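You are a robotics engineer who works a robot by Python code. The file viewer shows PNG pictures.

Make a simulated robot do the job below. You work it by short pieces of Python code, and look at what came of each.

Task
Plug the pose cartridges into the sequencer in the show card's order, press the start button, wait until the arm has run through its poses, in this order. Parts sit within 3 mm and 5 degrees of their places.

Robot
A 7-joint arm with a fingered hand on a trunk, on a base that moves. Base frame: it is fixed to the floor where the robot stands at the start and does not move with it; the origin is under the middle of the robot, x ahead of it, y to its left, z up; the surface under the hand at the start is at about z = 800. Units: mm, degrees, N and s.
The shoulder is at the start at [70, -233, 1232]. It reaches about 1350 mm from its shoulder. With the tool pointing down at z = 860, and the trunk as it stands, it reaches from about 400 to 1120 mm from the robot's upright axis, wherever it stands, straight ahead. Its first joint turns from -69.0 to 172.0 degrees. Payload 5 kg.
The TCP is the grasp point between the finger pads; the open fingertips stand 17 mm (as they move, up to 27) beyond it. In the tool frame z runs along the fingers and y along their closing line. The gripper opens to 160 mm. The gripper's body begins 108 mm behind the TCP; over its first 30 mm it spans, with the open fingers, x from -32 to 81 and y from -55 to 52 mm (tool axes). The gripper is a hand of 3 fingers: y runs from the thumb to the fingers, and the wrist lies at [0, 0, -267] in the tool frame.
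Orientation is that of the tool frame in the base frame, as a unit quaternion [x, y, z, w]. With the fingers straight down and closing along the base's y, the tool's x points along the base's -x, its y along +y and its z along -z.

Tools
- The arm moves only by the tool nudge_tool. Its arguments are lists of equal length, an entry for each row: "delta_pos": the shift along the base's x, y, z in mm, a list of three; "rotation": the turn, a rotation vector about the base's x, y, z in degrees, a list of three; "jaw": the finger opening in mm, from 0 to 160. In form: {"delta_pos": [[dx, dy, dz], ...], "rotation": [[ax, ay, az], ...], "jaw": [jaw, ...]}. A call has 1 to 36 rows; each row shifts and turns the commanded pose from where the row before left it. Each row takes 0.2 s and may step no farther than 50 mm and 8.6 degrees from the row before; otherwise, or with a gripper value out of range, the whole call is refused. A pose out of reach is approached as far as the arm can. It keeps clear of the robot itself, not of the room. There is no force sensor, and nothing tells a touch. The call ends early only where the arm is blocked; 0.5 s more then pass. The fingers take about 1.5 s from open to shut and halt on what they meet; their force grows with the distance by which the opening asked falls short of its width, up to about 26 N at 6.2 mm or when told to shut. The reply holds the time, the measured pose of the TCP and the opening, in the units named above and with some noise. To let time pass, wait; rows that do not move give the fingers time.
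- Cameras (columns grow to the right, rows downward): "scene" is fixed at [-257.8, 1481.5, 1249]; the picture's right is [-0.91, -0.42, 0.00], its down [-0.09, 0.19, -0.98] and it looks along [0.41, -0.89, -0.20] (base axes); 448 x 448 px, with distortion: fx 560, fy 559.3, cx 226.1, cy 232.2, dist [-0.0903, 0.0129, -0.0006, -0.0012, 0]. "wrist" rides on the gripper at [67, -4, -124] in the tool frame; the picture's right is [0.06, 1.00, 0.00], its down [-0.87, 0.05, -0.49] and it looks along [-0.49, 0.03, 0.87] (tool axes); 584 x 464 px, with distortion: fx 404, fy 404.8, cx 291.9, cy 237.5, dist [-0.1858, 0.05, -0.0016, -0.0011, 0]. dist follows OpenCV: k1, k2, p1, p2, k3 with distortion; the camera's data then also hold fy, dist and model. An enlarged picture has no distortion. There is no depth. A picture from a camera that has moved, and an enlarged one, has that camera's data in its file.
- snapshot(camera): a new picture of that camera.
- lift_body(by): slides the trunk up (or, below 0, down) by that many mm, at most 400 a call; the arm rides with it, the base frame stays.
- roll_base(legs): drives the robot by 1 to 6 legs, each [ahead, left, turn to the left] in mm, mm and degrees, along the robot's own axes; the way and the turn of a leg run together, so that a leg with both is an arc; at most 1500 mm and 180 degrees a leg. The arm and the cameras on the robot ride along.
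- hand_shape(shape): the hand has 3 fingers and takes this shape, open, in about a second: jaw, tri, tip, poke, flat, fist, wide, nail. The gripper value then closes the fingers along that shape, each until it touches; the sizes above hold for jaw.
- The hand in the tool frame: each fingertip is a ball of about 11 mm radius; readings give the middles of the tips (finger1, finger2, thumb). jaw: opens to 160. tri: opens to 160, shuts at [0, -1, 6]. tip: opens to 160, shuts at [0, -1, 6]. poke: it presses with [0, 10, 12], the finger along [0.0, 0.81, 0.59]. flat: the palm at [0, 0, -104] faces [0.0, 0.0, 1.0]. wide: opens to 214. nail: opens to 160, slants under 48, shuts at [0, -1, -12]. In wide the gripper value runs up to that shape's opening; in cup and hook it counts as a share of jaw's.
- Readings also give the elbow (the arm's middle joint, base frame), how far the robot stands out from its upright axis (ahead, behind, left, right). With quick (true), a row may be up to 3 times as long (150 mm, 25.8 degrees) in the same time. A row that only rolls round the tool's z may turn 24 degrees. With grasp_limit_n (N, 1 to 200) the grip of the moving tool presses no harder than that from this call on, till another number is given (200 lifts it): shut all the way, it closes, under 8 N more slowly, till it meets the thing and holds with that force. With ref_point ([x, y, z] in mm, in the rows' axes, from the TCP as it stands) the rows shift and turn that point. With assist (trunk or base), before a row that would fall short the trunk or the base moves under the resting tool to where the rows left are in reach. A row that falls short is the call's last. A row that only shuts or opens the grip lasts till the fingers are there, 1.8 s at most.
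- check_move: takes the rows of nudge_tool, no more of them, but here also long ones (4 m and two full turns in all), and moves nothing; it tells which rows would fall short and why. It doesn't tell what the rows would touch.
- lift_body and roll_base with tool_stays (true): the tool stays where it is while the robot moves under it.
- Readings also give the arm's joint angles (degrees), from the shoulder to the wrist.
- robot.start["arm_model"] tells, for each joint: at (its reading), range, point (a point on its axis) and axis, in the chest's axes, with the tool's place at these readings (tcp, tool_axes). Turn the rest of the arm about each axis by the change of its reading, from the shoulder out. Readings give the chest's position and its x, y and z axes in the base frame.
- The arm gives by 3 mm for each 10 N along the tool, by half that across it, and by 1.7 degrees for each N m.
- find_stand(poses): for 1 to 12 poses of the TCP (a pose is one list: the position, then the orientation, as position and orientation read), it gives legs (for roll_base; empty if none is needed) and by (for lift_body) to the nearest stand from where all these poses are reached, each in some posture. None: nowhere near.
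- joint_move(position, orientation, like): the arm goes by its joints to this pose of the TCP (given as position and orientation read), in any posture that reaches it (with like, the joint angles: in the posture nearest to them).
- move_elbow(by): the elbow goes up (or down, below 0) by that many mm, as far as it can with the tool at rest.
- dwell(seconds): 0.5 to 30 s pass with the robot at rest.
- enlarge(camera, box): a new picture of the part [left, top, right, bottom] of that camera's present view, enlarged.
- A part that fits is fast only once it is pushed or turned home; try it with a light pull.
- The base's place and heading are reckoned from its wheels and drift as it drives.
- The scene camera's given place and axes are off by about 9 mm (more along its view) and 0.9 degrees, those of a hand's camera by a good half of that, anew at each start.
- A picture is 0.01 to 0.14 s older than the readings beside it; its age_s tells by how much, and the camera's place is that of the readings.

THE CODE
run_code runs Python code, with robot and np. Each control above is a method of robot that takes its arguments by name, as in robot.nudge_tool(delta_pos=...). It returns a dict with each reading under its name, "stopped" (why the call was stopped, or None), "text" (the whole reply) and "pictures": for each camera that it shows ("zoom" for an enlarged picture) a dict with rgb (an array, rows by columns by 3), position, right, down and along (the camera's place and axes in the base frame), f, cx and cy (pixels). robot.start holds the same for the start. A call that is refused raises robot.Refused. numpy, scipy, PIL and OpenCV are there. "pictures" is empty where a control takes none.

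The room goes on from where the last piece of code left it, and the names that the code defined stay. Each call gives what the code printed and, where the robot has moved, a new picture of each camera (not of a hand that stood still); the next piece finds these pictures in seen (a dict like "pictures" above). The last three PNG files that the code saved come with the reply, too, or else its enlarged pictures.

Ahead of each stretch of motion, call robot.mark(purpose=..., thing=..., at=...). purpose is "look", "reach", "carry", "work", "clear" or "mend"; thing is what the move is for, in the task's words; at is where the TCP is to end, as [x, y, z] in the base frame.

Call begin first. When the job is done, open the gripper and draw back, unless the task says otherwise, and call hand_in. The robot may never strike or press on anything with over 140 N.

Request:
begin()

```text
The code runs in /workdir/runs/start0.
clock: 0.0
position: [278.1, 391.6, 1158.3]
orientation: [0.0, 1.0, 0.0, -0.001]
width: 160.0
shape: jaw
fingertips: [[14.4, 89.6, 7.7], [-14.9, 90.2, 7.1], [-0.8, -91.6, 5.2]]
joint angles: [124.4, -21.9, -73.4, 104.2, -83.7, 31.0, 132.6]
elbow: [484.3, 8.5, 1527.8]
trunk travel left (down, up): [-622.0, 318.0]
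robot x, y, heading: [-0.9, -1.8, -0.1]
stands out: [589.0, 280.0, 494.0, 323.0]
chest position: [3.0, 1.4, 1231.7]
chest axes: [[1.0, 0.0, -0.0031], [0.0, 1.0, -0.0005], [0.0031, 0.0005, 1.0]]
at 0 s; pictures: scene, wrist
```

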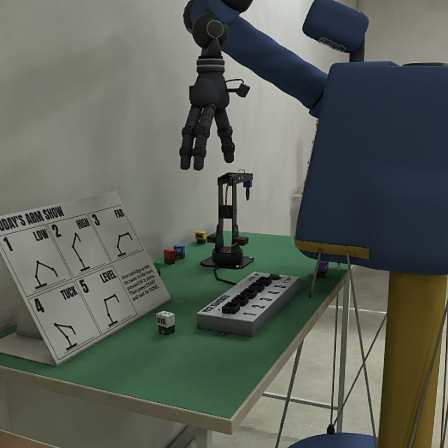

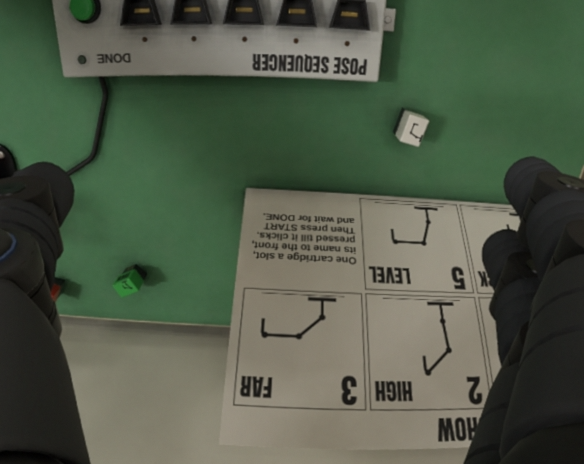

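```python
import json
from PIL import Image
s=robot.start
print({k:(v if k not in('pictures','text') else None) for k,v in s.items()})
for c,p in s['pictures'].items():
    print(c,{k:v for k,v in p.items() if k!='rgb'})
def zoom(cam,box,name):
    r=robot.enlarge(camera=cam,box=box)
    p=r['pictures']['zoom']
    Image.fromarray(p['rgb']).save(name)
    print(name,p['rgb'].shape,{k:v for k,v in p.items() if k!='rgb'})
    return p
z1=zoom('scene',[0,180,190,370],'z1.png')
z2=zoom('scene',[140,160,340,360],'z2.png')
z3=zoom('wrist',[200,180,520,460],'z3.png')
```

```text
{'stopped': None, 'text': None, 'clock': 0.0, 'position': [278.1, 391.6, 1158.3], 'orientation': [0.0, 1.0, 0.0, -0.001], 'width': 160.0, 'shape': 'jaw', 'fingertips': [[14.4, 89.6, 7.7], [-14.9, 90.2, 7.1], [-0.8, -91.6, 5.2]], 'joint angles': [124.4, -21.9, -73.4, 104.2, -83.7, 31.0, 132.6], 'elbow': [484.3, 8.5, 1527.8], 'trunk travel left (down, up)': [-622.0, 318.0], 'robot x, y, heading': [-0.9, -1.8, -0.1], 'stands out': [589.0, 280.0, 494.0, 323.0], 'chest position': [3.0, 1.4, 1231.7], 'chest axes': [[1.0, 0.0, -0.0031], [0.0, 1.0, -0.0005], [0.0031, 0.0005, 1.0]], 'pictures': None, 'arm_model': {'at': [124.41, -21.89, -73.36, 104.2, -83.69, 31.03, 132.56], 'range': [[-66.0, 170.0], [-23.0, 147.0], [-147.0, 147.0], [2.0, 144.0], [-84.0, 84.0], [-115.0, 115.0], [-172.0, 172.0]], 'point': [[66.2, -145.9, 0.7], [66.2, -233.8, 0.6], [194.9, -171.0, 89.4], [478.0, 9.0, 297.8], [234.4, 357.6, 276.2], [270.6, 390.5, 195.7], [270.9, 390.5, 140.7]], 'axis': [[0.0, -1.0, -0.0005], [0.5677, 0.0004, -0.8232], [0.7639, 0.3726, 0.527], [-0.4561, -0.2661, 0.8492], [0.6285, 0.5793, 0.519], [-0.6764, 0.7365, -0.003], [0.0051, 0.0006, -1.0]], 'slides': [False, False, False, False, False, False, False], 'tcp': [271.9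, 390.7, -71.0], 'tool_axes': [[-1.0, -0.0001, -0.0051], [-0.0001, 1.0, 0.0006], [0.0051, 0.0006, -1.0]]}}
scene {'position': array([-257.8, 1481.5, 1249. ]), 'right': array([-0.9083, -0.4182,  0.    ]), 'down': array([-0.0855,  0.1858, -0.9789]), 'along': array([ 0.4094, -0.8891, -0.2045]), 'f': 560.0, 'cx': 226.1, 'cy': 232.2, 'fy': 559.3, 'dist': array([-0.0903,  0.0129, -0.0006, -0.0012,  0.    ]), 'model': 'radial', 'age_s': 0.101}
wrist {'position': array([ 213.7,  387.9, 1281.6]), 'right': array([-6.300e-02,  9.981e-01, -9.000e-04]), 'down': array([0.8699, 0.0553, 0.4901]), 'along': array([ 0.4892,  0.0301, -0.8717]), 'f': 404.0, 'cx': 291.9, 'cy': 237.5, 'fy': 404.8, 'dist': array([-0.1858,  0.05  , -0.0016, -0.0011,  0.    ]), 'model': 'radial', 'age_s': 0.11}
z1.png (448, 448, 3) {'position': array([-257.8, 1481.5, 1249. ]), 'right': array([-0.9083, -0.4182,  0.    ]), 'down': array([-0.0855,  0.1858, -0.9789]), 'along': array([ 0.4094, -0.8891, -0.2045]), 'f': 1291.2, 'cx': 531.3, 'cy': 122.7, 'age_s': 0.101}
z2.png (448, 448, 3) {'position': array([-257.8, 1481.5, 1249. ]), 'right': array([-0.9083, -0.4182,  0.    ]), 'down': array([-0.0855,  0.1858, -0.9789]), 'along': array([ 0.4094, -0.8891, -0.2045]), 'f': 1242.9, 'cx': 192.5, 'cy': 161.2, 'age_s': 0.101}
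z3.png (462, 584, 3) {'position': array([ 213.7,  387.9, 1281.6]), 'right': array([-6.300e-02,  9.981e-01, -9.000e-04]), 'down': array([0.8699, 0.0553, 0.4901]), 'along': array([ 0.4892,  0.0301, -0.8717]), 'f': 593.9, 'cx': 173.3, 'cy': 89.8, 'age_s': 0.11}
at 0 s; pictures: z1.png, z2.png, z3.png
```

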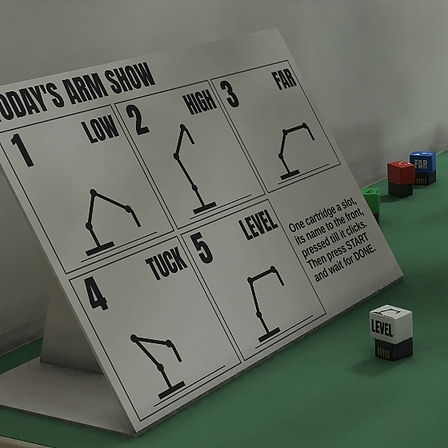

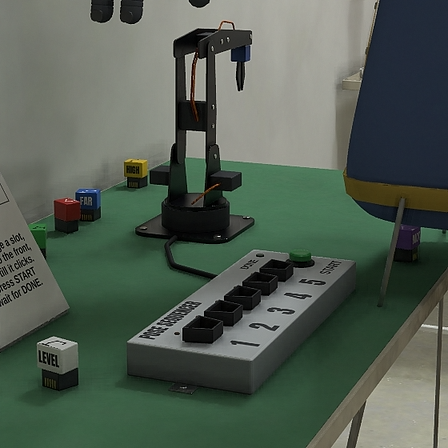

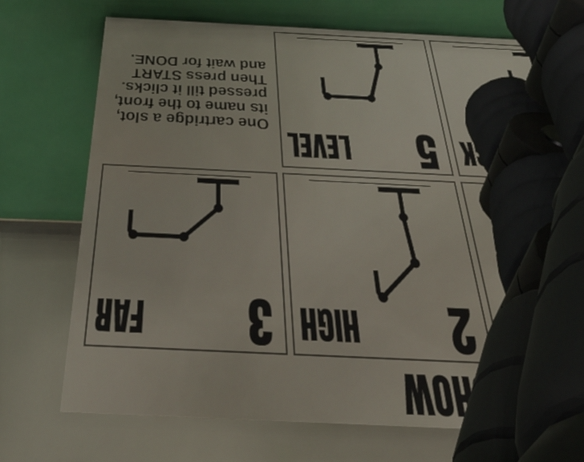

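```python
z1=zoom('scene',[145,225,215,295],'z1.png')
z2=zoom('scene',[290,235,350,295],'z2.png')
z3=zoom('scene',[185,260,305,345],'z3.png')
```

```text
z1.png (448, 448, 3) {'position': array([-257.8, 1481.5, 1249. ]), 'right': array([-0.9083, -0.4182,  0.    ]), 'down': array([-0.0855,  0.1858, -0.9789]), 'along': array([ 0.4094, -0.8891, -0.2045]), 'f': 3570.6, 'cx': 518.3, 'cy': 45.9, 'age_s': 0.101}
z2.png (448, 448, 3) {'position': array([-257.8, 1481.5, 1249. ]), 'right': array([-0.9083, -0.4182,  0.    ]), 'down': array([-0.0855,  0.1858, -0.9789]), 'along': array([ 0.4094, -0.8891, -0.2045]), 'f': 4131.1, 'cx': -472.2, 'cy': -20.1, 'age_s': 0.101}
z3.png (448, 448, 3) {'position': array([-257.8, 1481.5, 1249. ]), 'right': array([-0.9083, -0.4182,  0.    ]), 'down': array([-0.0855,  0.1858, -0.9789]), 'along': array([ 0.4094, -0.8891, -0.2045]), 'f': 2078.8, 'cx': 152.9, 'cy': -38.7, 'age_s': 0.101}
at 0 s; pictures: z1.png, z2.png, z3.png
```

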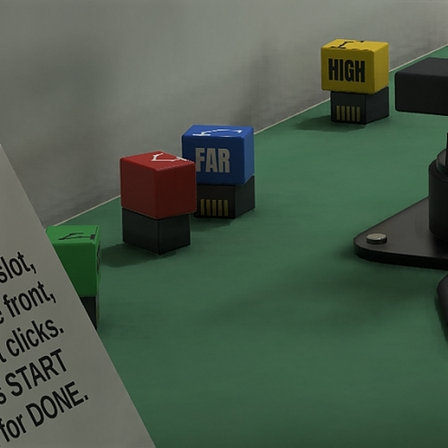

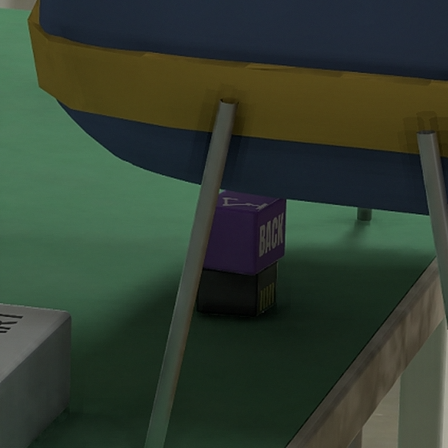

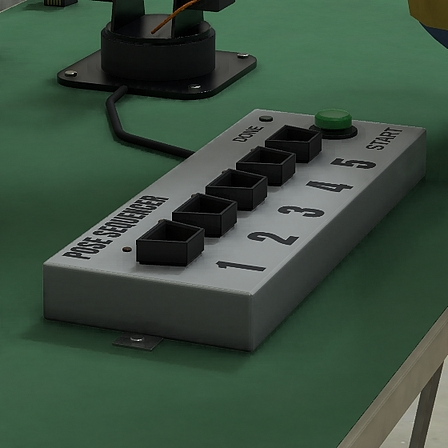

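```python
z1=zoom('wrist',[40,0,410,100],'z1.png')
z2=zoom('wrist',[370,90,460,170],'z2.png')
z3=zoom('wrist',[40,240,160,330],'z3.png')
```

```text
z1.png (462, 584, 3) {'position': array([ 213.7,  387.9, 1281.6]), 'right': array([-6.300e-02,  9.981e-01, -9.000e-04]), 'down': array([0.8699, 0.0553, 0.4901]), 'along': array([ 0.4892,  0.0301, -0.8717]), 'f': 565.5, 'cx': 403.9, 'cy': 391.2, 'age_s': 0.11}
z2.png (462, 584, 3) {'position': array([ 213.7,  387.9, 1281.6]), 'right': array([-6.300e-02,  9.981e-01, -9.000e-04]), 'down': array([0.8699, 0.0553, 0.4901]), 'along': array([ 0.4892,  0.0301, -0.8717]), 'f': 2124.8, 'cx': -385.9, 'cy': 820.4, 'age_s': 0.11}
z3.png (462, 584, 3) {'position': array([ 213.7,  387.9, 1281.6]), 'right': array([-6.300e-02,  9.981e-01, -9.000e-04]), 'down': array([0.8699, 0.0553, 0.4901]), 'along': array([ 0.4892,  0.0301, -0.8717]), 'f': 1685.4, 'cx': 1144.8, 'cy': 14.7, 'age_s': 0.11}
at 0 s; pictures: z1.png, z2.png, z3.png
```

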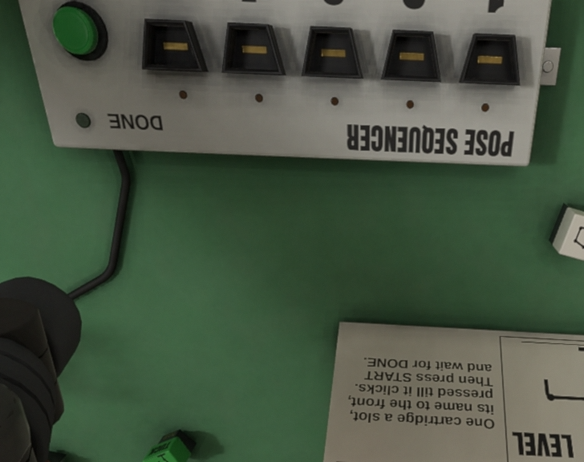

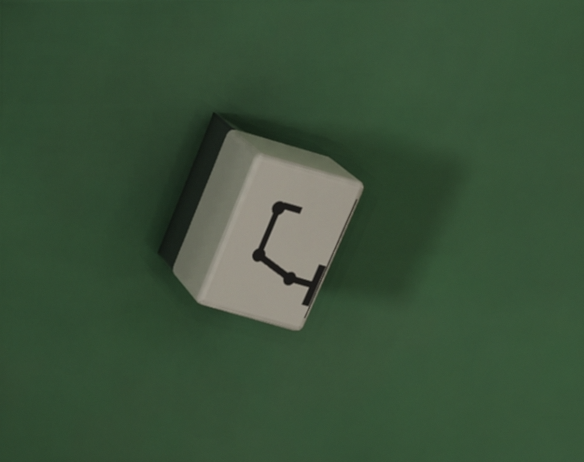

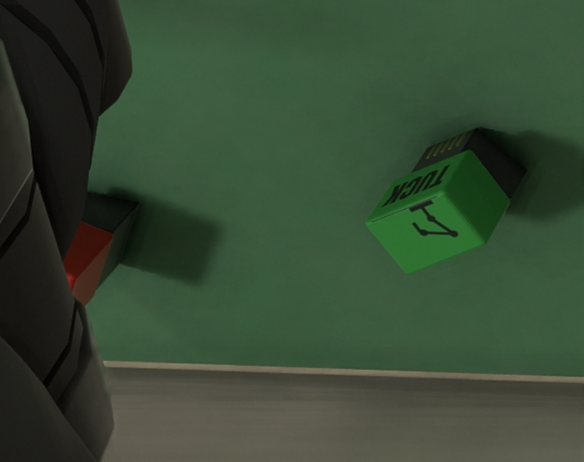

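```python
import cv2
from scipy.spatial.transform import Rotation as R
def K(p): return np.array([[p['f'],0,p['cx']],[0,p.get('fy',p['f']),p['cy']],[0,0,1.]])
def Rc(p): return np.array([p['right'],p['down'],p['along']],float).T
def ray(p,uv):
    d=np.array(p.get('dist',np.zeros(5)),float)
    n=cv2.undistortPointsIter(np.array([[uv]],float),K(p),d,None,None,(cv2.TERM_CRITERIA_COUNT|cv2.TERM_CRITERIA_EPS,50,1e-9))[0,0]
    v=Rc(p)@np.array([n[0],n[1],1.]); return np.array(p['position'],float),v/np.linalg.norm(v)
def onz(p,uv,z):
    o,v=ray(p,uv); return o+v*(z-o[2])/v[2]
def proj(p,X):
    X=np.atleast_2d(np.array(X,float)); c=(X-np.array(p['position']))@Rc(p)
    uv,_=cv2.projectPoints(c,np.zeros(3),np.zeros(3),K(p),np.array(p.get('dist',np.zeros(5)),float))
    return uv[:,0]
def tri(obs):
    A=np.zeros((3,3));b=np.zeros(3);rs=[]
    for p,uv in obs:
        o,v=ray(p,uv);M=np.eye(3)-np.outer(v,v);A+=M;b+=M@o;rs.append((o,M))
    X=np.linalg.solve(A,b); return X,[round(float(np.linalg.norm(M@(X-o))),1) for o,M in rs]
np.set_printoptions(precision=1,suppress=True)
S=s['pictures']['scene'];W=s['pictures']['wrist']
print('white top',tri([(S,(165.5,314)),(W,(414,129))]))
print('button',tri([(S,(274.5,274.5)),(W,(83,8))]))
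print('green top',tri([(S,(156,261)),(W,(126,287))]))
print('slot1',tri([(S,(230.5,305)),(W,(351,14))]))
for n,uv in dict(red=(169.5,258),blue=(179.5,258),yellow=(201,243.5),purple=(323,277),white=(166,333),tcorner=(234,422),tback=(218,233),armbase=(228,264)).items():
    print(n,onz(S,uv,800))
for n,uv in dict(tedge=(75,318),tedge2=(228,326),cardb=(246,188),cardb2=(505,205),box1=(63,77),box2=(379,81)).items():
    print(n,onz(W,uv,800))
z1=zoom('wrist',[230,0,400,60],'z1.png')
z2=zoom('wrist',[50,0,220,80],'z2.png')
z3=zoom('scene',[135,300,195,345],'z3.png')
```

```text
white top (array([315.9, 531.1, 843.4]), [2.7, 2.7])
button (array([205.6, 176.1, 850.2]), [1.1, 1.1])
green top (array([554.6, 180.4, 846.7]), [3.6, 3.6])
slot1 (array([205.2, 445.9, 853.2]), [3.2, 3.2])
red [636.5 -25.7 800. ]
blue [607.3 -39.3 800. ]
yellow [ 639.8 -253.4  800. ]
purple [130.1 -19.5 800. ]
white [320.7 528.  800. ]
tcorner [ 47.1 790.8 800. ]
tback [ 663.3 -443.6  800. ]
armbase [435.  -37.1 800. ]
tedge [659.6  55.9 800. ]
tedge2 [650.8 313.6 800. ]
cardb [415.1 341.1 800. ]
cardb2 [414.3 695.2 800. ]
box1 [280.9 115.6 800. ]
box2 [270.7 492.2 800. ]
z1.png (462, 584, 3) {'position': array([ 213.7,  387.9, 1281.6]), 'right': array([-0.1,  1. , -0. ]), 'down': array([0.9, 0.1, 0.5]), 'along': array([ 0.5,  0. , -0.9]), 'f': 1285.9, 'cx': 210.3, 'cy': 889.8, 'age_s': 0.11}
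z2.png (462, 584, 3) {'position': array([ 213.7,  387.9, 1281.6]), 'right': array([-0.1,  1. , -0. ]), 'down': array([0.9, 0.1, 0.5]), 'along': array([ 0.5,  0. , -0.9]), 'f': 1170.6, 'cx': 799.1, 'cy': 810.0, 'age_s': 0.11}
z3.png (448, 448, 3) {'position': array([-257.8, 1481.5, 1249. ]), 'right': array([-0.9, -0.4,  0. ]), 'down': array([-0.1,  0.2, -1. ]), 'along': array([ 0.4, -0.9, -0.2]), 'f': 4148.7, 'cx': 678.3, 'cy': -449.1, 'age_s': 0.101}
at 0 s; pictures: z1.png, z2.png, z3.png
```

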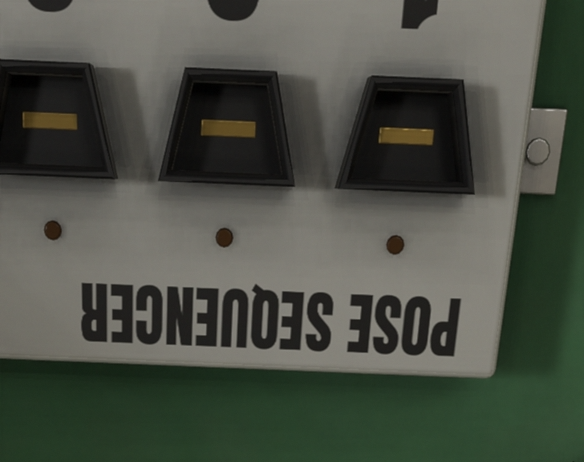

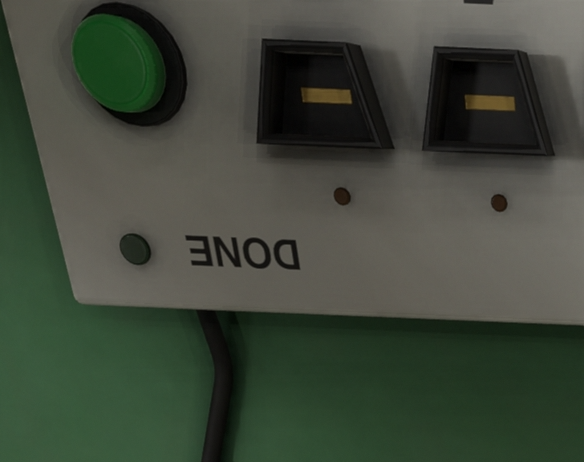

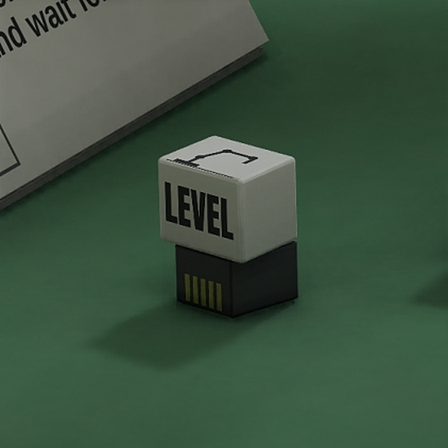

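```python
Z={}
def zoom(cam,box,name,scale=2):
    r=robot.enlarge(camera=cam,box=box)
    p=r['pictures']['zoom']
    im=Image.fromarray(p['rgb'])
    if name:
        im.resize((im.width*scale,im.height*scale),Image.BICUBIC).save(name)
    return p
Z['s_white']=zoom('scene',[146,302,186,342],'z1.png')
Z['w_white']=zoom('wrist',[382,103,442,151],'z2.png')
Z['s_redblue']=zoom('scene',[150,235,192,277],'z3.png')
```

```text
at 0 s; pictures: z1.png, z2.png, z3.png
```

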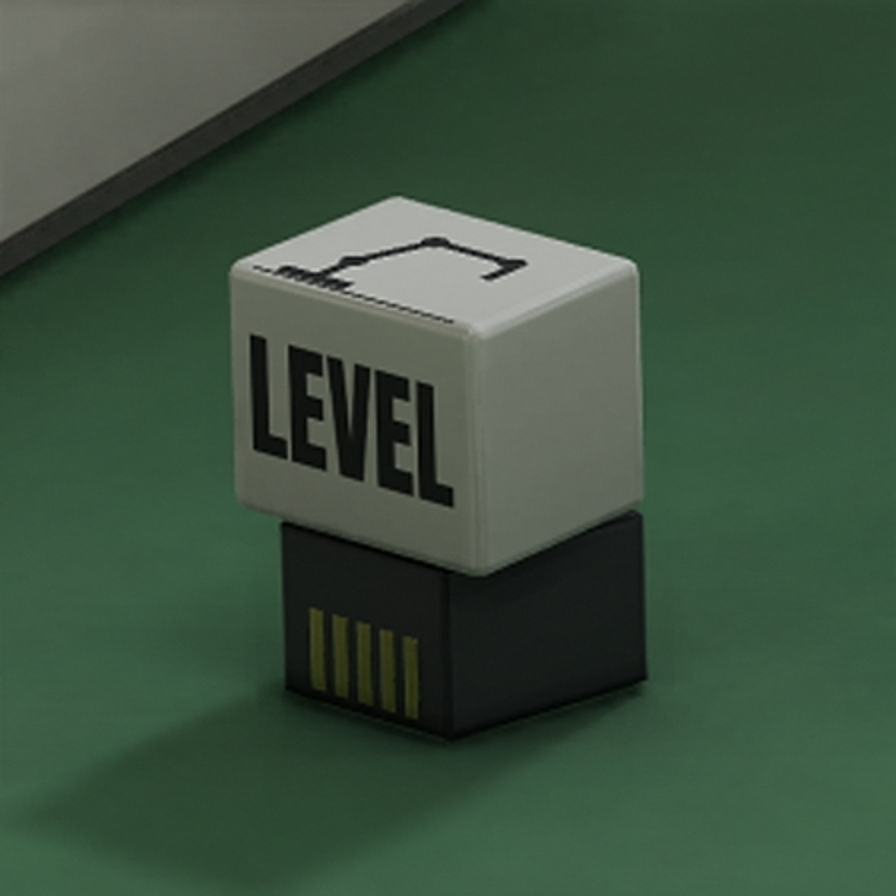

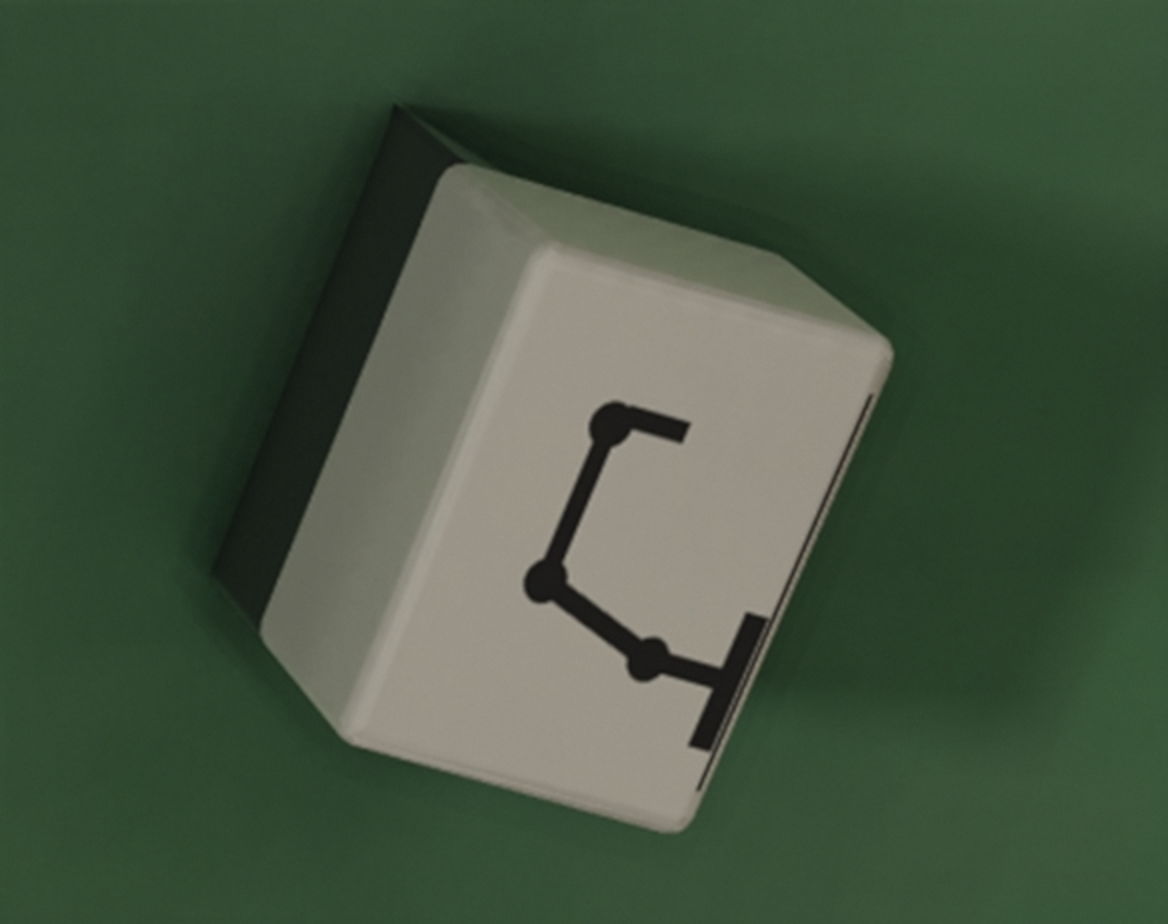

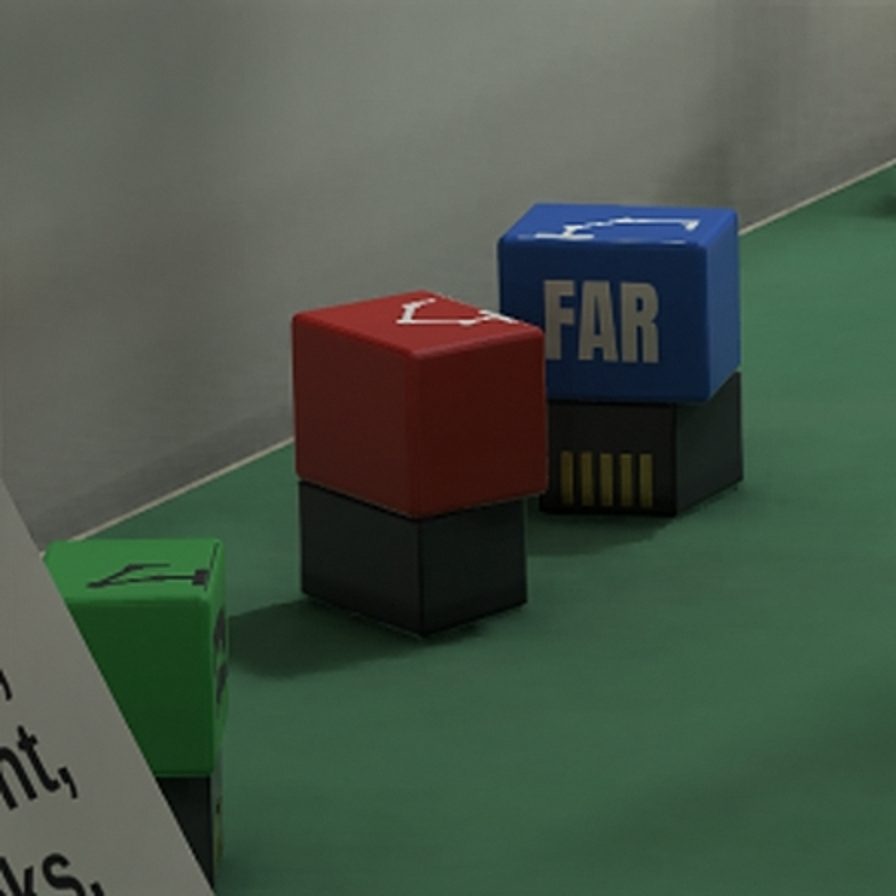

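```python
from scipy.optimize import least_squares
# cartridge frame: u = to the front (name side), v = to the right as seen from the front, z up ; yaw = heading of u
def cpts(x,y,z,yaw,d):
    Wd,D,Hh,Hp,wf,wb,dp=d
    u=np.array([np.cos(np.radians(yaw)),np.sin(np.radians(yaw)),0]);v=np.array([-u[1],u[0],0]);k=np.array([0,0,1.]);o=np.array([x,y,z])
    P={}
    for fn,f in(('f',1),('b',-1)):
        for sn,sg in(('r',1),('l',-1)):
            P['T'+fn+sn]=o+u*f*D/2+v*sg*Wd/2+k*(Hp+Hh)
            P['H'+fn+sn]=o+u*f*D/2+v*sg*Wd/2+k*Hp
            w=wf if f>0 else wb
            P['P'+fn+sn]=o+u*f*dp/2+v*sg*w/2
            P['Q'+fn+sn]=o+u*f*dp/2+v*sg*w/2+k*Hp
    return P
def h(uv): return (np.array(uv,float)+.5)/2-.5
oS=dict(Tfl=(229,265),Tfr=(476,333),Tbr=(640,263),Tbl=(395,194),Hfl=(236,505),Hfr=(480,580),Hbr=(644,503),Pfl=(286,690),Pfr=(453,741),Pbr=(648,680))
oW=dict(Tfl=(685,838),Tfr=(897,345),Tbr=(540,240),Tbl=(338,738),Hbr=(450,160),Hbl=(257,632),Hfr=(780,253),Pbr=(396,103),Pbl=(212,572))
def res(q):
    P=cpts(*q[:4],q[4:11]);r=[]
    for k,uv in oS.items(): r+=list(proj(Z['s_white'],P[k]+[0,0,q[11]])[0]-h(uv))
    for k,uv in oW.items(): r+=list(proj(Z['w_white'],P[k])[0]-h(uv))
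    return np.array(r)
f=least_squares(res,[316,531,800,70,30,24,25,17,20,30,22,0]);print(f.x,np.abs(f.fun).max())
dims=f.x[4:11]
def fitc(p,o,yaw0,z=800,freez=False):
    c=onz(p,h(list(o.values())[0]),z+40)
    def rr(q):
        P=cpts(q[0],q[1],q[3] if freez else z,q[2],dims);return np.concatenate([proj(p,P[k])[0]-h(uv) for k,uv in o.items()])
    g=least_squares(rr,[c[0],c[1],yaw0]+([z] if freez else []));return g.x,np.abs(g.fun).max()
print('blue',fitc(Z['s_redblue'],dict(Tfl=(497,240),Tfr=(708,247),Tbr=(739,208),Tbl=(534,202),Hfr=(709,404),Pfr=(676,516),Pbr=(743,483),Pfl=(541,512)),100))
print('red',fitc(Z['s_redblue'],dict(Tbl=(414,352),Tbr=(291,313),Tfr=(423,290),Tfl=(546,326),Hbl=(417,519),Pbl=(424,636),Pbr=(302,596),Pfl=(526,603)),-110))
Z['s_yellow']=zoom('scene',[186,224,216,254],'z1.png')
Z['w_green']=zoom('wrist',[98,255,160,304],'z2.png')
Z['w_red']=zoom('wrist',[30,265,92,314],'z3.png')
```

```text
[317.6 533.8 792.2  78.4  31.8  23.5  24.1  17.5  21.2  32.3  21.5  11.8] 4.101490105246739
blue (array([606.8, -36.7, 106.9]), np.float64(1.6812639908761895))
red (array([ 602.9,   29.2, -115.4]), np.float64(2.8728595435850934))
at 0 s; pictures: z1.png, z2.png, z3.png
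```

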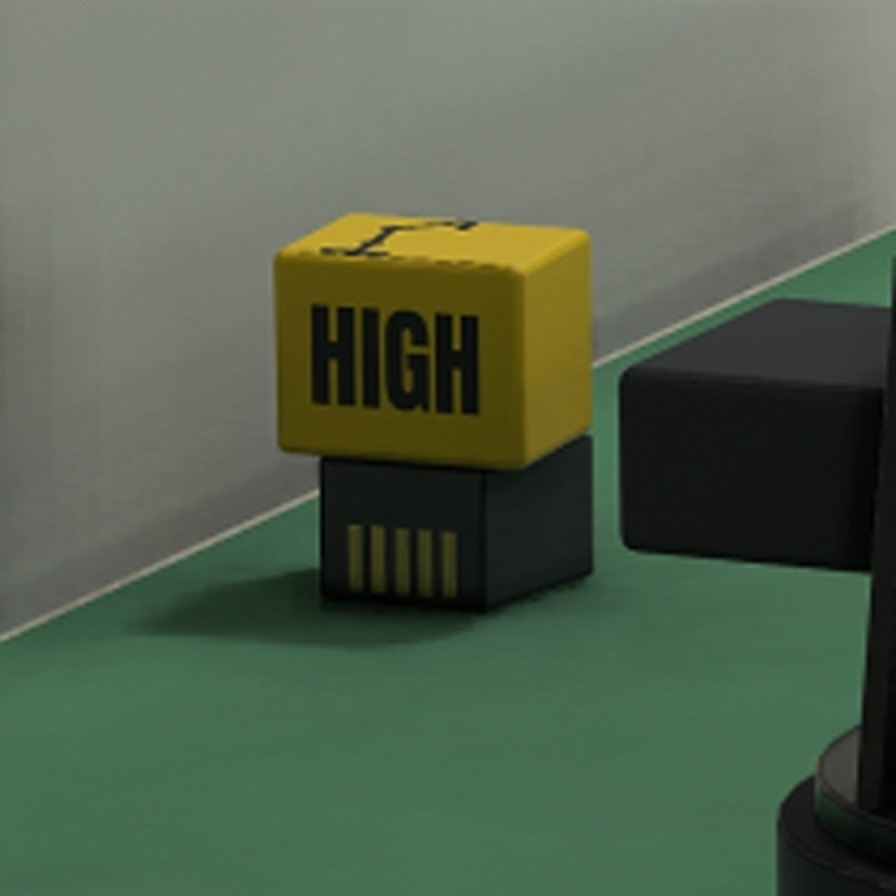

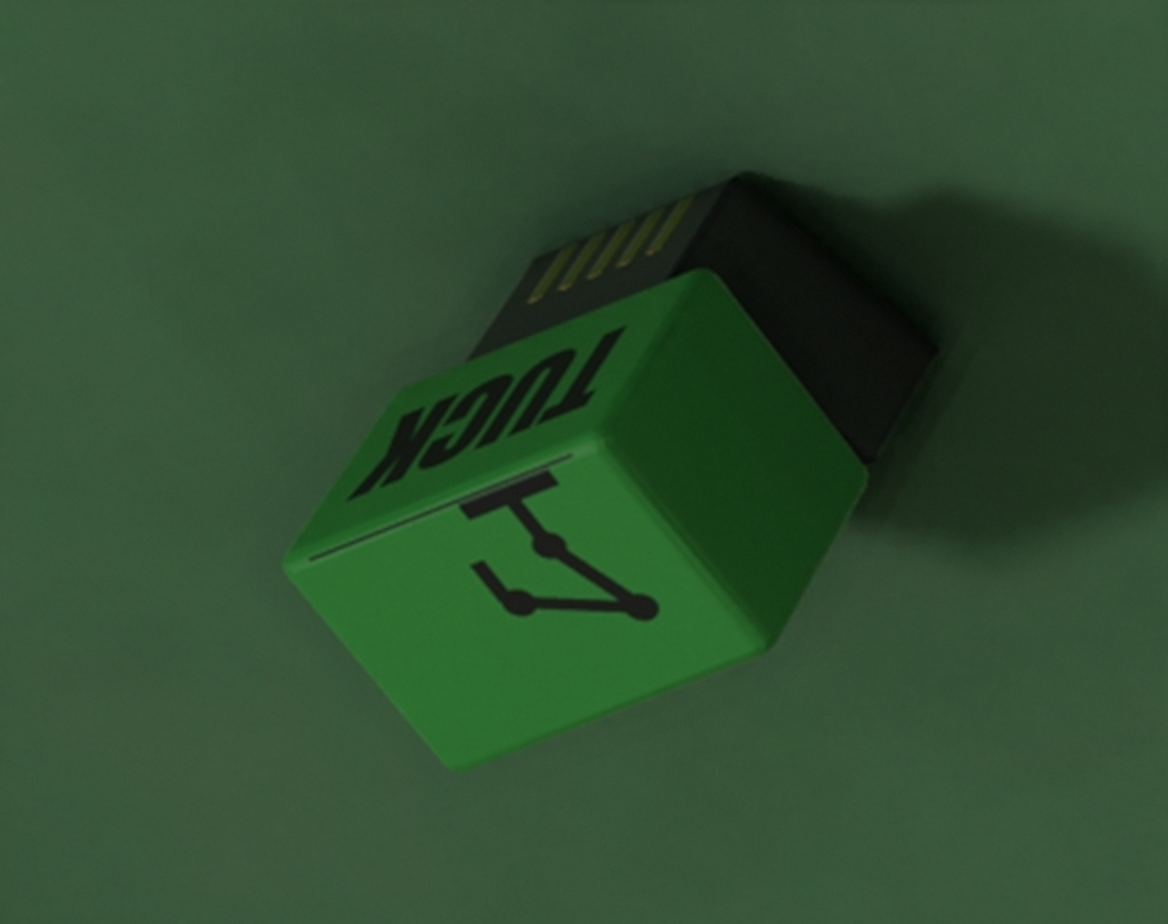

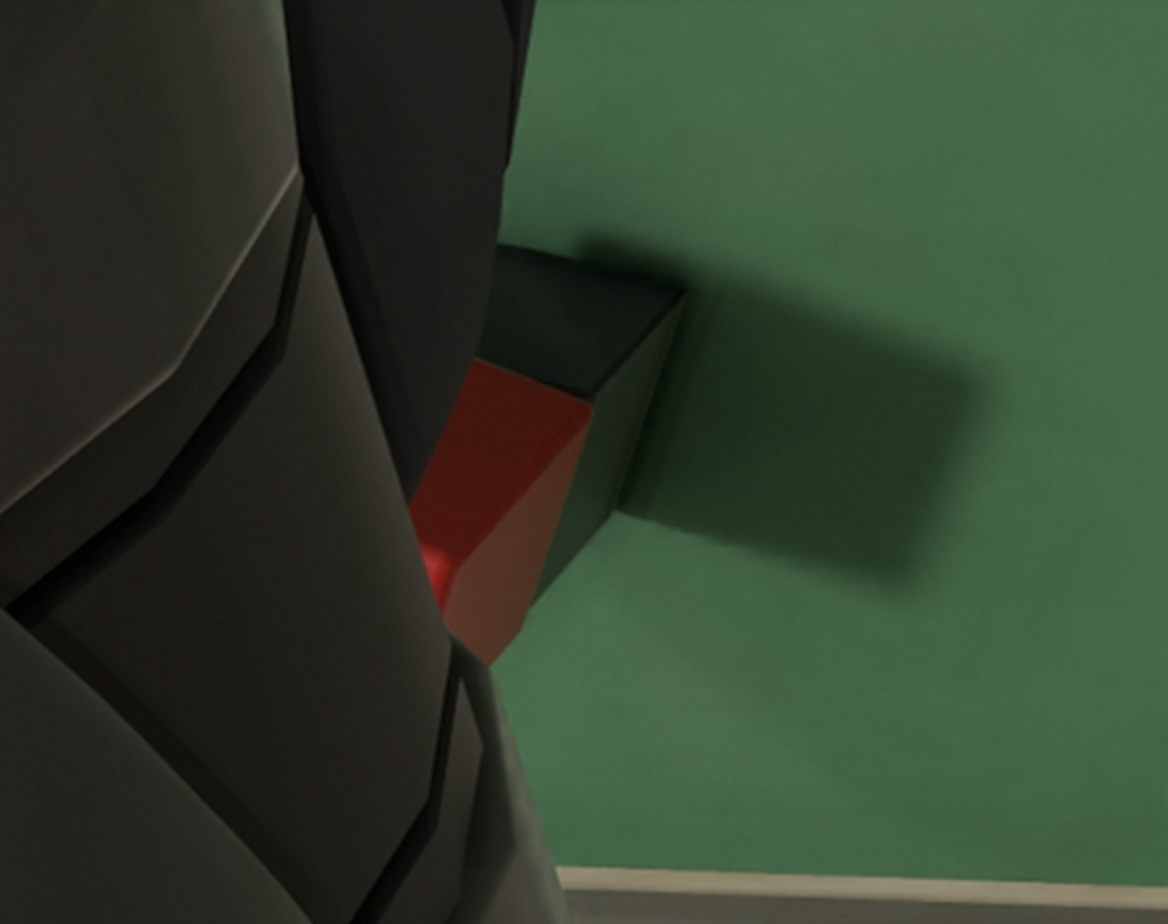

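```python
print('yellow',fitc(Z['s_yellow'],dict(Tfl=(273,253),Tfr=(523,268),Tbr=(591,230),Tbl=(352,211),Hfr=(525,472),Hfl=(278,452),Pfr=(486,612),Pbr=(593,575),Pfl=(323,600)),100))
og=dict(Tfl=(601,440),Tfr=(280,565),Tbr=(452,773),Tbl=(770,652),Hfl=(708,265),Hbl=(870,474),Pfl=(740,174),Pfr=(535,258),Pbl=(938,349))
print('green',fitc(Z['w_green'],og,-150),fitc(Z['w_green'],og,-150,freez=True))
print('red w',fitc(Z['w_red'],dict(Pbl=(686,289),Pbr=(617,511),Hbl=(595,402),Tbl=(450,568)),-110))
Z['s_arm']=zoom('scene',[180,160,300,280],'z1.png')
Z['s_all']=zoom('scene',[0,0,448,448],'z2.png')
Z['w_left']=zoom('wrist',[0,100,130,220],'z3.png',1)
```

```text
yellow (array([ 641.1, -253.1,   95.5]), np.float64(2.3990268240960972))
green (array([ 556.6,  175.9, -152.6]), np.float64(4.855754815871478)) (array([ 562.4,  172.4, -152.7,  792.1]), np.float64(3.613608025268036))
red w (array([ 591.3,   41.3, -114.7]), np.float64(5.576411126945004))
at 0 s; pictures: z1.png, z2.png, z3.png
```

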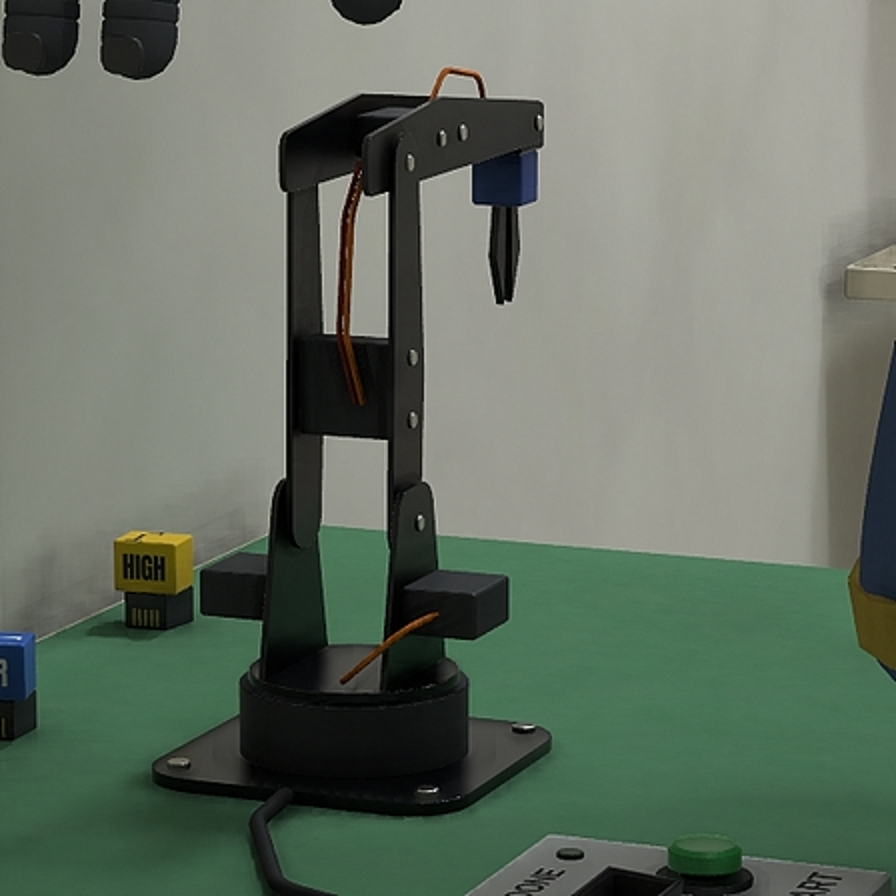

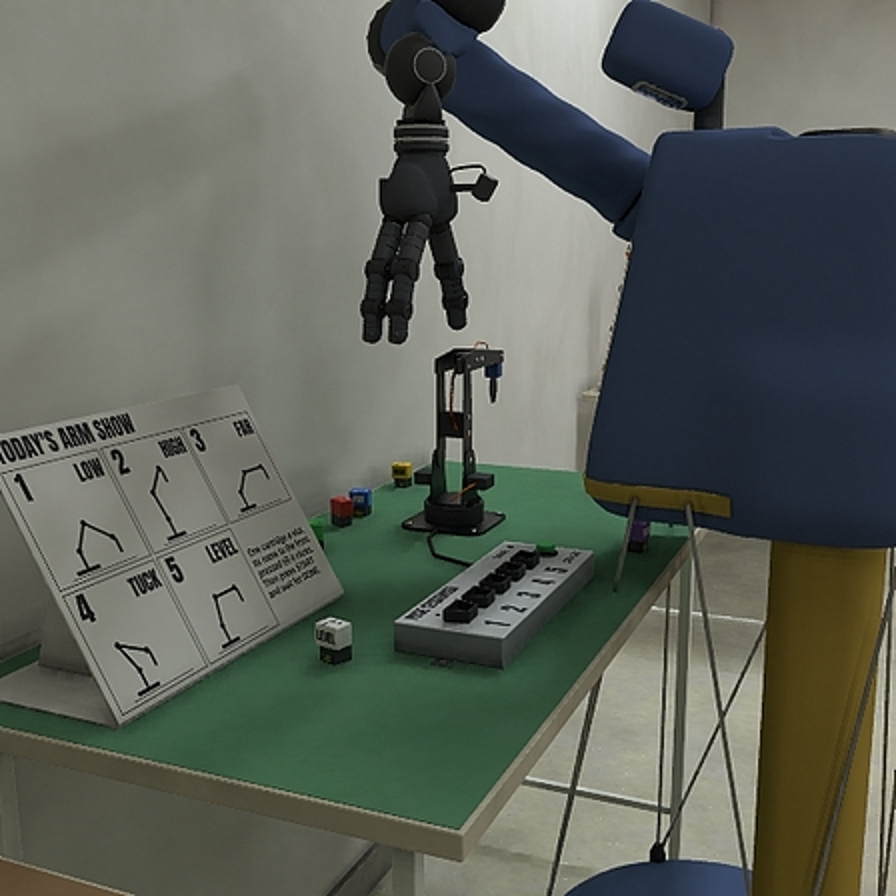

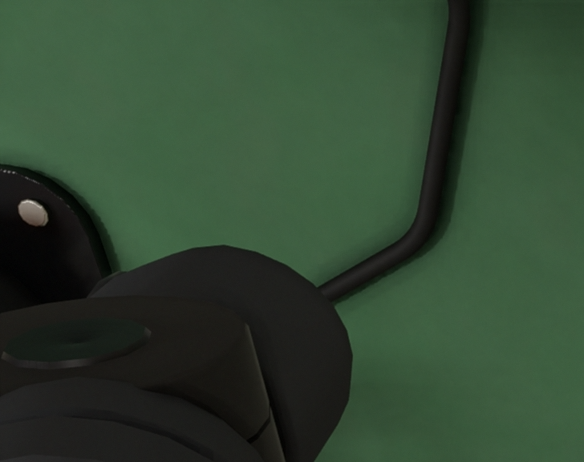

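```python
def onplane(p,uv,axis,val):
    o,v=ray(p,uv); return o+v*(val-o[axis])/v[axis]
A=Z['s_arm'];B=Z['s_all']
for uv in [(150,775),(445,812),(552,740)]: print('plate',onz(A,h(uv),800))
print('base ctr',onz(A,h((354,745)),803))
print('arm top',onplane(A,h((330,110)),0,465),onplane(A,h((395,135)),0,420),onplane(A,h((540,102)),0,420),onplane(A,h((505,303)),0,442),onplane(A,h((455,68)),0,442))
print('card bottom',onz(B,h((118,724)),800),onz(B,h((343,594)),800))
print('card top',tri([(B,h((238,386))),(W,(219,445))]))
print('table',[onz(B,h(uv),800) for uv in [(462,830),(700,530),(0,726),(0,660),(440,463),(580,473)]])
print('box top',[onz(B,h(uv),835) for uv in [(395,624),(503,638),(593,550),(507,543)]])
print('trunk',[onplane(B,h(uv),1,150) for uv in [(586,485),(660,135),(730,505),(635,503),(616,588)]])
def quat(yaw_y):  # tool y along heading yaw_y, z down
    y=np.array([np.cos(np.radians(yaw_y)),np.sin(np.radians(yaw_y)),0]);z=np.array([0,0,-1.]);x=np.cross(y,z)
    return R.from_matrix(np.array([x,y,z]).T).as_quat()
for yy in (0,180):
    for pos in ([205,446,875],[205,234,875]):
        r=robot.find_stand(poses=[pos+list(quat(yy))]);print(yy,pos,r['text'])
```

```text
plate [514.2  -2.6 800. ]
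plate [380.4  -1.3 800. ]
plate [ 384.3 -125.9  800. ]
base ctr [453.  -72.3 803. ]
arm top [ 465.   -74.3 1071.3] [ 420.   -39.2 1066.6] [ 420.  -193.5 1065.5] [ 442.  -208.8  974.1] [ 442.  -151.1 1083. ]
card bottom [426.6 748.1 800. ] [427.6 327.9 800. ]
card top (array([ 568.4,  340.7, 1062.6]), [0.9, 0.9])
table [array([ 55. , 783.2, 800. ]), array([  77. , -178.1,  800. ]), array([524.4, 797.8, 800. ]), array([652.9, 677.6, 800. ]), array([ 669.8, -476. ,  800. ]), array([ 380.5, -503.4,  800. ])]
box top [array([270.5, 482.8, 835. ]), array([147. , 472.7, 835. ]), array([160.6, 115. , 835. ]), array([279.3, 131.7, 835. ])]
trunk [array([161.8, 150. , 932.5]), array([  81. ,  150. , 1369.6]), array([-24.6, 150. , 924.9]), array([ 95.6, 150. , 915.1]), array([117. , 150. , 797.6])]
0 [205, 446, 875] legs: [[-150.0, 75.0, 0.0]]
by: 0.0
0 [205, 234, 875] legs: []
by: -200.0
180 [205, 446, 875] legs: [[-150.0, 75.0, 0.0]]
by: 0.0
180 [205, 234, 875] legs: []
by: 0.0
at 0 s; pictures: scene, wrist
```

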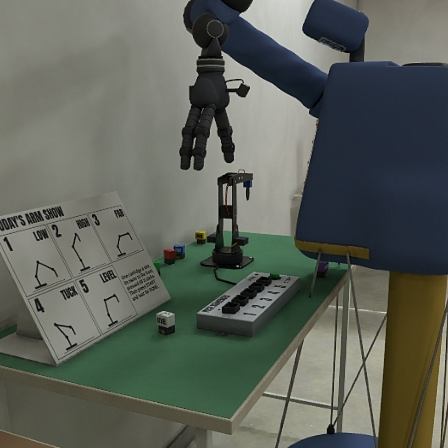

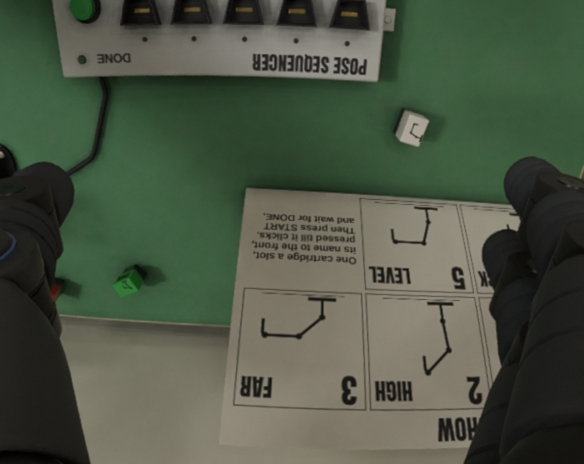

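```python
am=s['arm_model']
q0=np.array(am['at']);PT=np.array(am['point']);AX=np.array(am['axis']);AX/=np.linalg.norm(AX,axis=1)[:,None];RG=np.array(am['range'])
T0=np.array(am['tcp']);R0=np.array(am['tool_axes']).T
def fk(q,full=False):
    Rm=np.eye(3);t=np.zeros(3);pts=[]
    for i in range(7):
        pts.append(Rm@PT[i]+t)
        Ri=R.from_rotvec(AX[i]*np.radians(q[i]-q0[i])).as_matrix()
        t=t+Rm@(PT[i]-Ri@PT[i]);Rm=Rm@Ri
    if full: return Rm@T0+t,Rm@R0,pts
    return Rm@T0+t,Rm@R0
def Rtool(yy): return R.from_quat(quat(yy)).as_matrix()
mid=RG.mean(1);half=(RG[:,1]-RG[:,0])/2
def ik(pos,Rt,base,qi):
    bx,by,bh,cz=base;Rb=R.from_euler('z',bh,degrees=True).as_matrix()
    p=Rb.T@(np.array(pos,float)-[bx,by,cz])-[3,1.4,0];Rr=Rb.T@Rt
    def r(q):
        t,Rm=fk(q);return np.r_[(t-p),R.from_matrix(Rm@Rr.T).as_rotvec()*500,3*((q-mid)/half)**3]
    g=least_squares(r,np.clip(qi,RG[:,0]+1,RG[:,1]-1),bounds=(RG[:,0],RG[:,1]),max_nfev=60)
    t,Rm,pts=fk(g.x,True)
    return g.x,np.linalg.norm(g.fun[:6]),Rb@(pts[3]+[3,1.4,0])+[bx,by,cz]
poses=[('red',[597,38,832],65),('s1',[205,446,870],0),('yel',[625,-238,832],95),('s2',[205,393,870],180),('blue',[600,-28,832],107),('green',[560,174,832],207),('white',[317,533,832],78),('s5',[205,234,870],180),('hi',[590,-100,1020],95)]
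for base in [(-200,150,0,1232),(-250,300,0,1232),(-200,400,0,1232),(-250,300,0,1350),(-200,300,-20,1232)]:
    print(base);q=q0
    for n,p,yy in poses:
        q,e,el=ik(p,Rtool(yy),base,q);print('  ',n,q.round(0),round(e,1),el.round(0))
print('floor-wall',[onz(B,h(uv),0) for uv in [(345,893),(392,862)]])
Z['s_wall']=zoom('scene',[110,380,230,448],'z1.png')
```

```text
(-200, 150, 0, 1232)
   red [ 106.   25. -121.   96.  -65.   12.   95.] 0.0 [ 377. -290. 1360.]
   s1 [ 89. -10. -94.  88. -84.   8. 172.] 222.9 [ 417.   48. 1219.]
   yel [ 106.   44. -123.   90.  -69.   12.   39.] 0.0 [ 281. -452. 1334.]
   s2 [ 112.  -11. -108.  120.  -60.    9.   40.] 0.0 [ 377.   57. 1431.]
   blue [ 106.   30. -122.   97.  -65.   12.   48.] 0.0 [ 355. -339. 1357.]
   green [ 106.   14. -120.   97.  -63.   13.  -35.] 0.0 [ 405. -184. 1371.]
   white [ 105.  -19. -109.   92.  -66.   13.  124.] 0.0 [ 373.  138. 1352.]
   s5 [ 114.    4. -112.  136.  -59.    3.   38.] 0.0 [ 390.  -84. 1446.]
   hi [ 125.   34. -128.  100.  -69.   25.   55.] 0.0 [ 273. -376. 1493.]
(-250, 300, 0, 1232)
   red [ 106.   34. -122.   89.  -67.   13.   79.] 0.0 [ 290. -221. 1344.]
   s1 [ 86.  14. -91. 109. -84.   3. 172.] 190.6 [ 372.  -31. 1199.]
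   yel [ 104.   47. -124.   72.  -71.   16.   21.] 0.0 [ 220. -319. 1314.]
   s2 [ 113.    6. -113.  131.  -60.    5.   32.] 0.0 [ 342.   48. 1441.]
   blue [ 106.   38. -123.   87.  -68.   13.   31.] 0.0 [ 267. -256. 1339.]
   green [ 106.   25. -122.   94.  -65.   13.  -49.] 0.0 [ 325. -144. 1360.]
   white [ 106.   -5. -113.  105.  -63.   10.  121.] 0.0 [ 357.  149. 1378.]
   s5 [ 114.   24. -119.  141.  -62.    0.   22.] 0.0 [ 308. -127. 1433.]
   hi [ 125.   40. -133.   88.  -72.   27.   37.] 0.0 [ 201. -273. 1468.]
(-200, 400, 0, 1232)
   red [ 107.   45. -123.   95.  -69.   10.   74.] 0.0 [ 277. -206. 1337.]
   s1 [ 82.  31. -88. 126. -84.  -1. 172.] 200.3 [ 365.  -90. 1165.]
   yel [ 105.   55. -124.   73.  -72.   14.   13.] 0.0 [ 212. -273. 1305.]
   s2 [ 114.   13. -116.  143.  -59.   -0.   34.] 0.1 [ 381.   71. 1447.]
   blue [ 107.   49. -123.   92.  -70.   10.   25.] 0.0 [ 251. -235. 1329.]
   green [ 107.   37. -122.  103.  -66.    9.  -52.] 0.0 [ 323. -142. 1355.]
   white [ 108.    4. -114.  120.  -61.    5.  126.] 0.0 [ 409.  167. 1392.]
   s5 [ 131.   21. -147.  144.  -37.   -0.   12.] 46.5 [ 292.  -10. 1559.]
   hi [ 129.   49. -135.   91.  -76.   24.   30.] 0.0 [ 187. -241. 1453.]
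(-250, 300, 0, 1350)
   red [  94.   34. -117.   84.  -65.    6.   76.] 0.0 [ 303. -219. 1366.]
   s1 [ 70.  15. -90. 109. -84. -14. 172.] 156.5 [ 340.  -42. 1167.]
   yel [  91.   46. -116.   67.  -67.   10.   18.] 0.0 [ 232. -315. 1345.]
   s2 [ 100.    4. -118.  126.  -62.   -7.   28.] 0.0 [ 376.   61. 1435.]
   blue [  93.   38. -117.   83.  -66.    6.   28.] 0.0 [ 281. -255. 1363.]
   green [  95.   25. -118.   90.  -64.    4.  -53.] 0.0 [ 341. -143. 1376.]
   white [  94.   -5. -115.  100.  -64.    0.  116.] 0.0 [ 375.  153. 1377.]
   s5 [ 100.   22. -122.  136.  -63.  -13.   18.] 0.0 [ 346. -117. 1425.]
   hi [ 113.   43. -127.   88.  -70.   18.   38.] 0.0 [ 224. -293. 1502.]
(-200, 300, -20, 1232)
   red [ 104.   11. -120.   84.  -64.   17.   78.] 0.0 [ 273. -195. 1355.]
   s1 [ 88.  -8. -93. 105. -84.   4. 172.] 169.4 [ 343.  -18. 1216.]
   yel [ 102.   22. -124.   67.  -67.   22.   21.] 0.0 [ 217. -292. 1326.]
   s2 [ 113.  -12. -106.  126.  -60.    6.   27.] 0.0 [ 310.   33. 1435.]
   blue [ 104.   15. -121.   82.  -64.   18.   31.] 0.0 [ 254. -230. 1352.]
   green [ 105.    3. -118.   89.  -63.   16.  -51.] 0.0 [ 301. -124. 1366.]
   white [ 101.  -23. -103.   99.  -71.    8.  114.] 0.1 [ 336.  127. 1325.]
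   s5 [ 114.    4. -112.  137.  -59.    2.   18.] 0.0 [ 272. -128. 1446.]
   hi [ 120.   18. -127.   83.  -66.   32.   38.] 0.0 [ 188. -239. 1491.]
floor-wall [array([ 725.1, -156. ,    0. ]), array([ 692.1, -289.4,    0. ])]
at 0 s; pictures: z1.png
```

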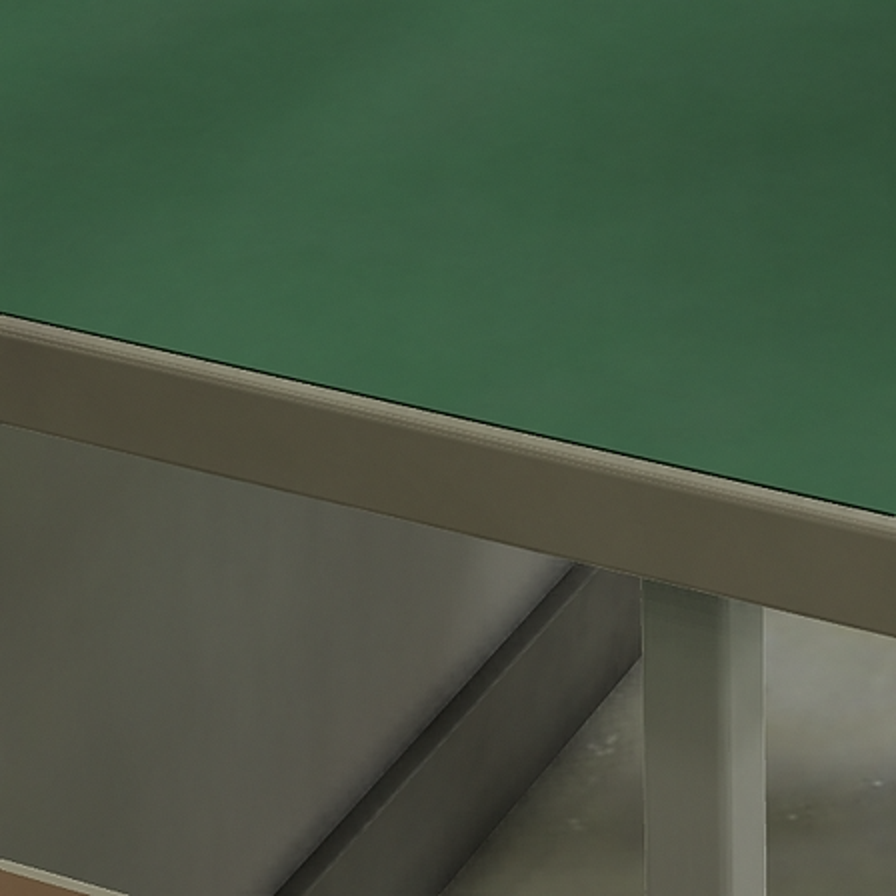

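```python
Wl=Z['s_wall']
print('skirt bottom',[onz(Wl,h(uv),0) for uv in [(440,895),(641,656)]])
print('skirt top (z=80,100)',[[onz(Wl,h(uv),z) for uv in [(274,895),(578,563)]] for z in (80,100)])
Z['s_hand']=zoom('scene',[165,50,265,180],'z1.png')
Z['s_tab']=zoom('scene',[180,330,300,448],'z2.png')
Z['s_left']=zoom('scene',[0,290,120,448],'z3.png')
```

```text
skirt bottom [array([676.1, -50.2,   0. ]), array([ 682.9, -272.5,    0. ])]
skirt top (z=80,100) [[array([684.9,  79.5,  80. ]), array([ 692.4, -222.1,   80. ])], [array([668.8, 103.5, 100. ]), array([ 676.1, -193. ,  100. ])]]
at 0 s; pictures: z1.png, z2.png, z3.png
```

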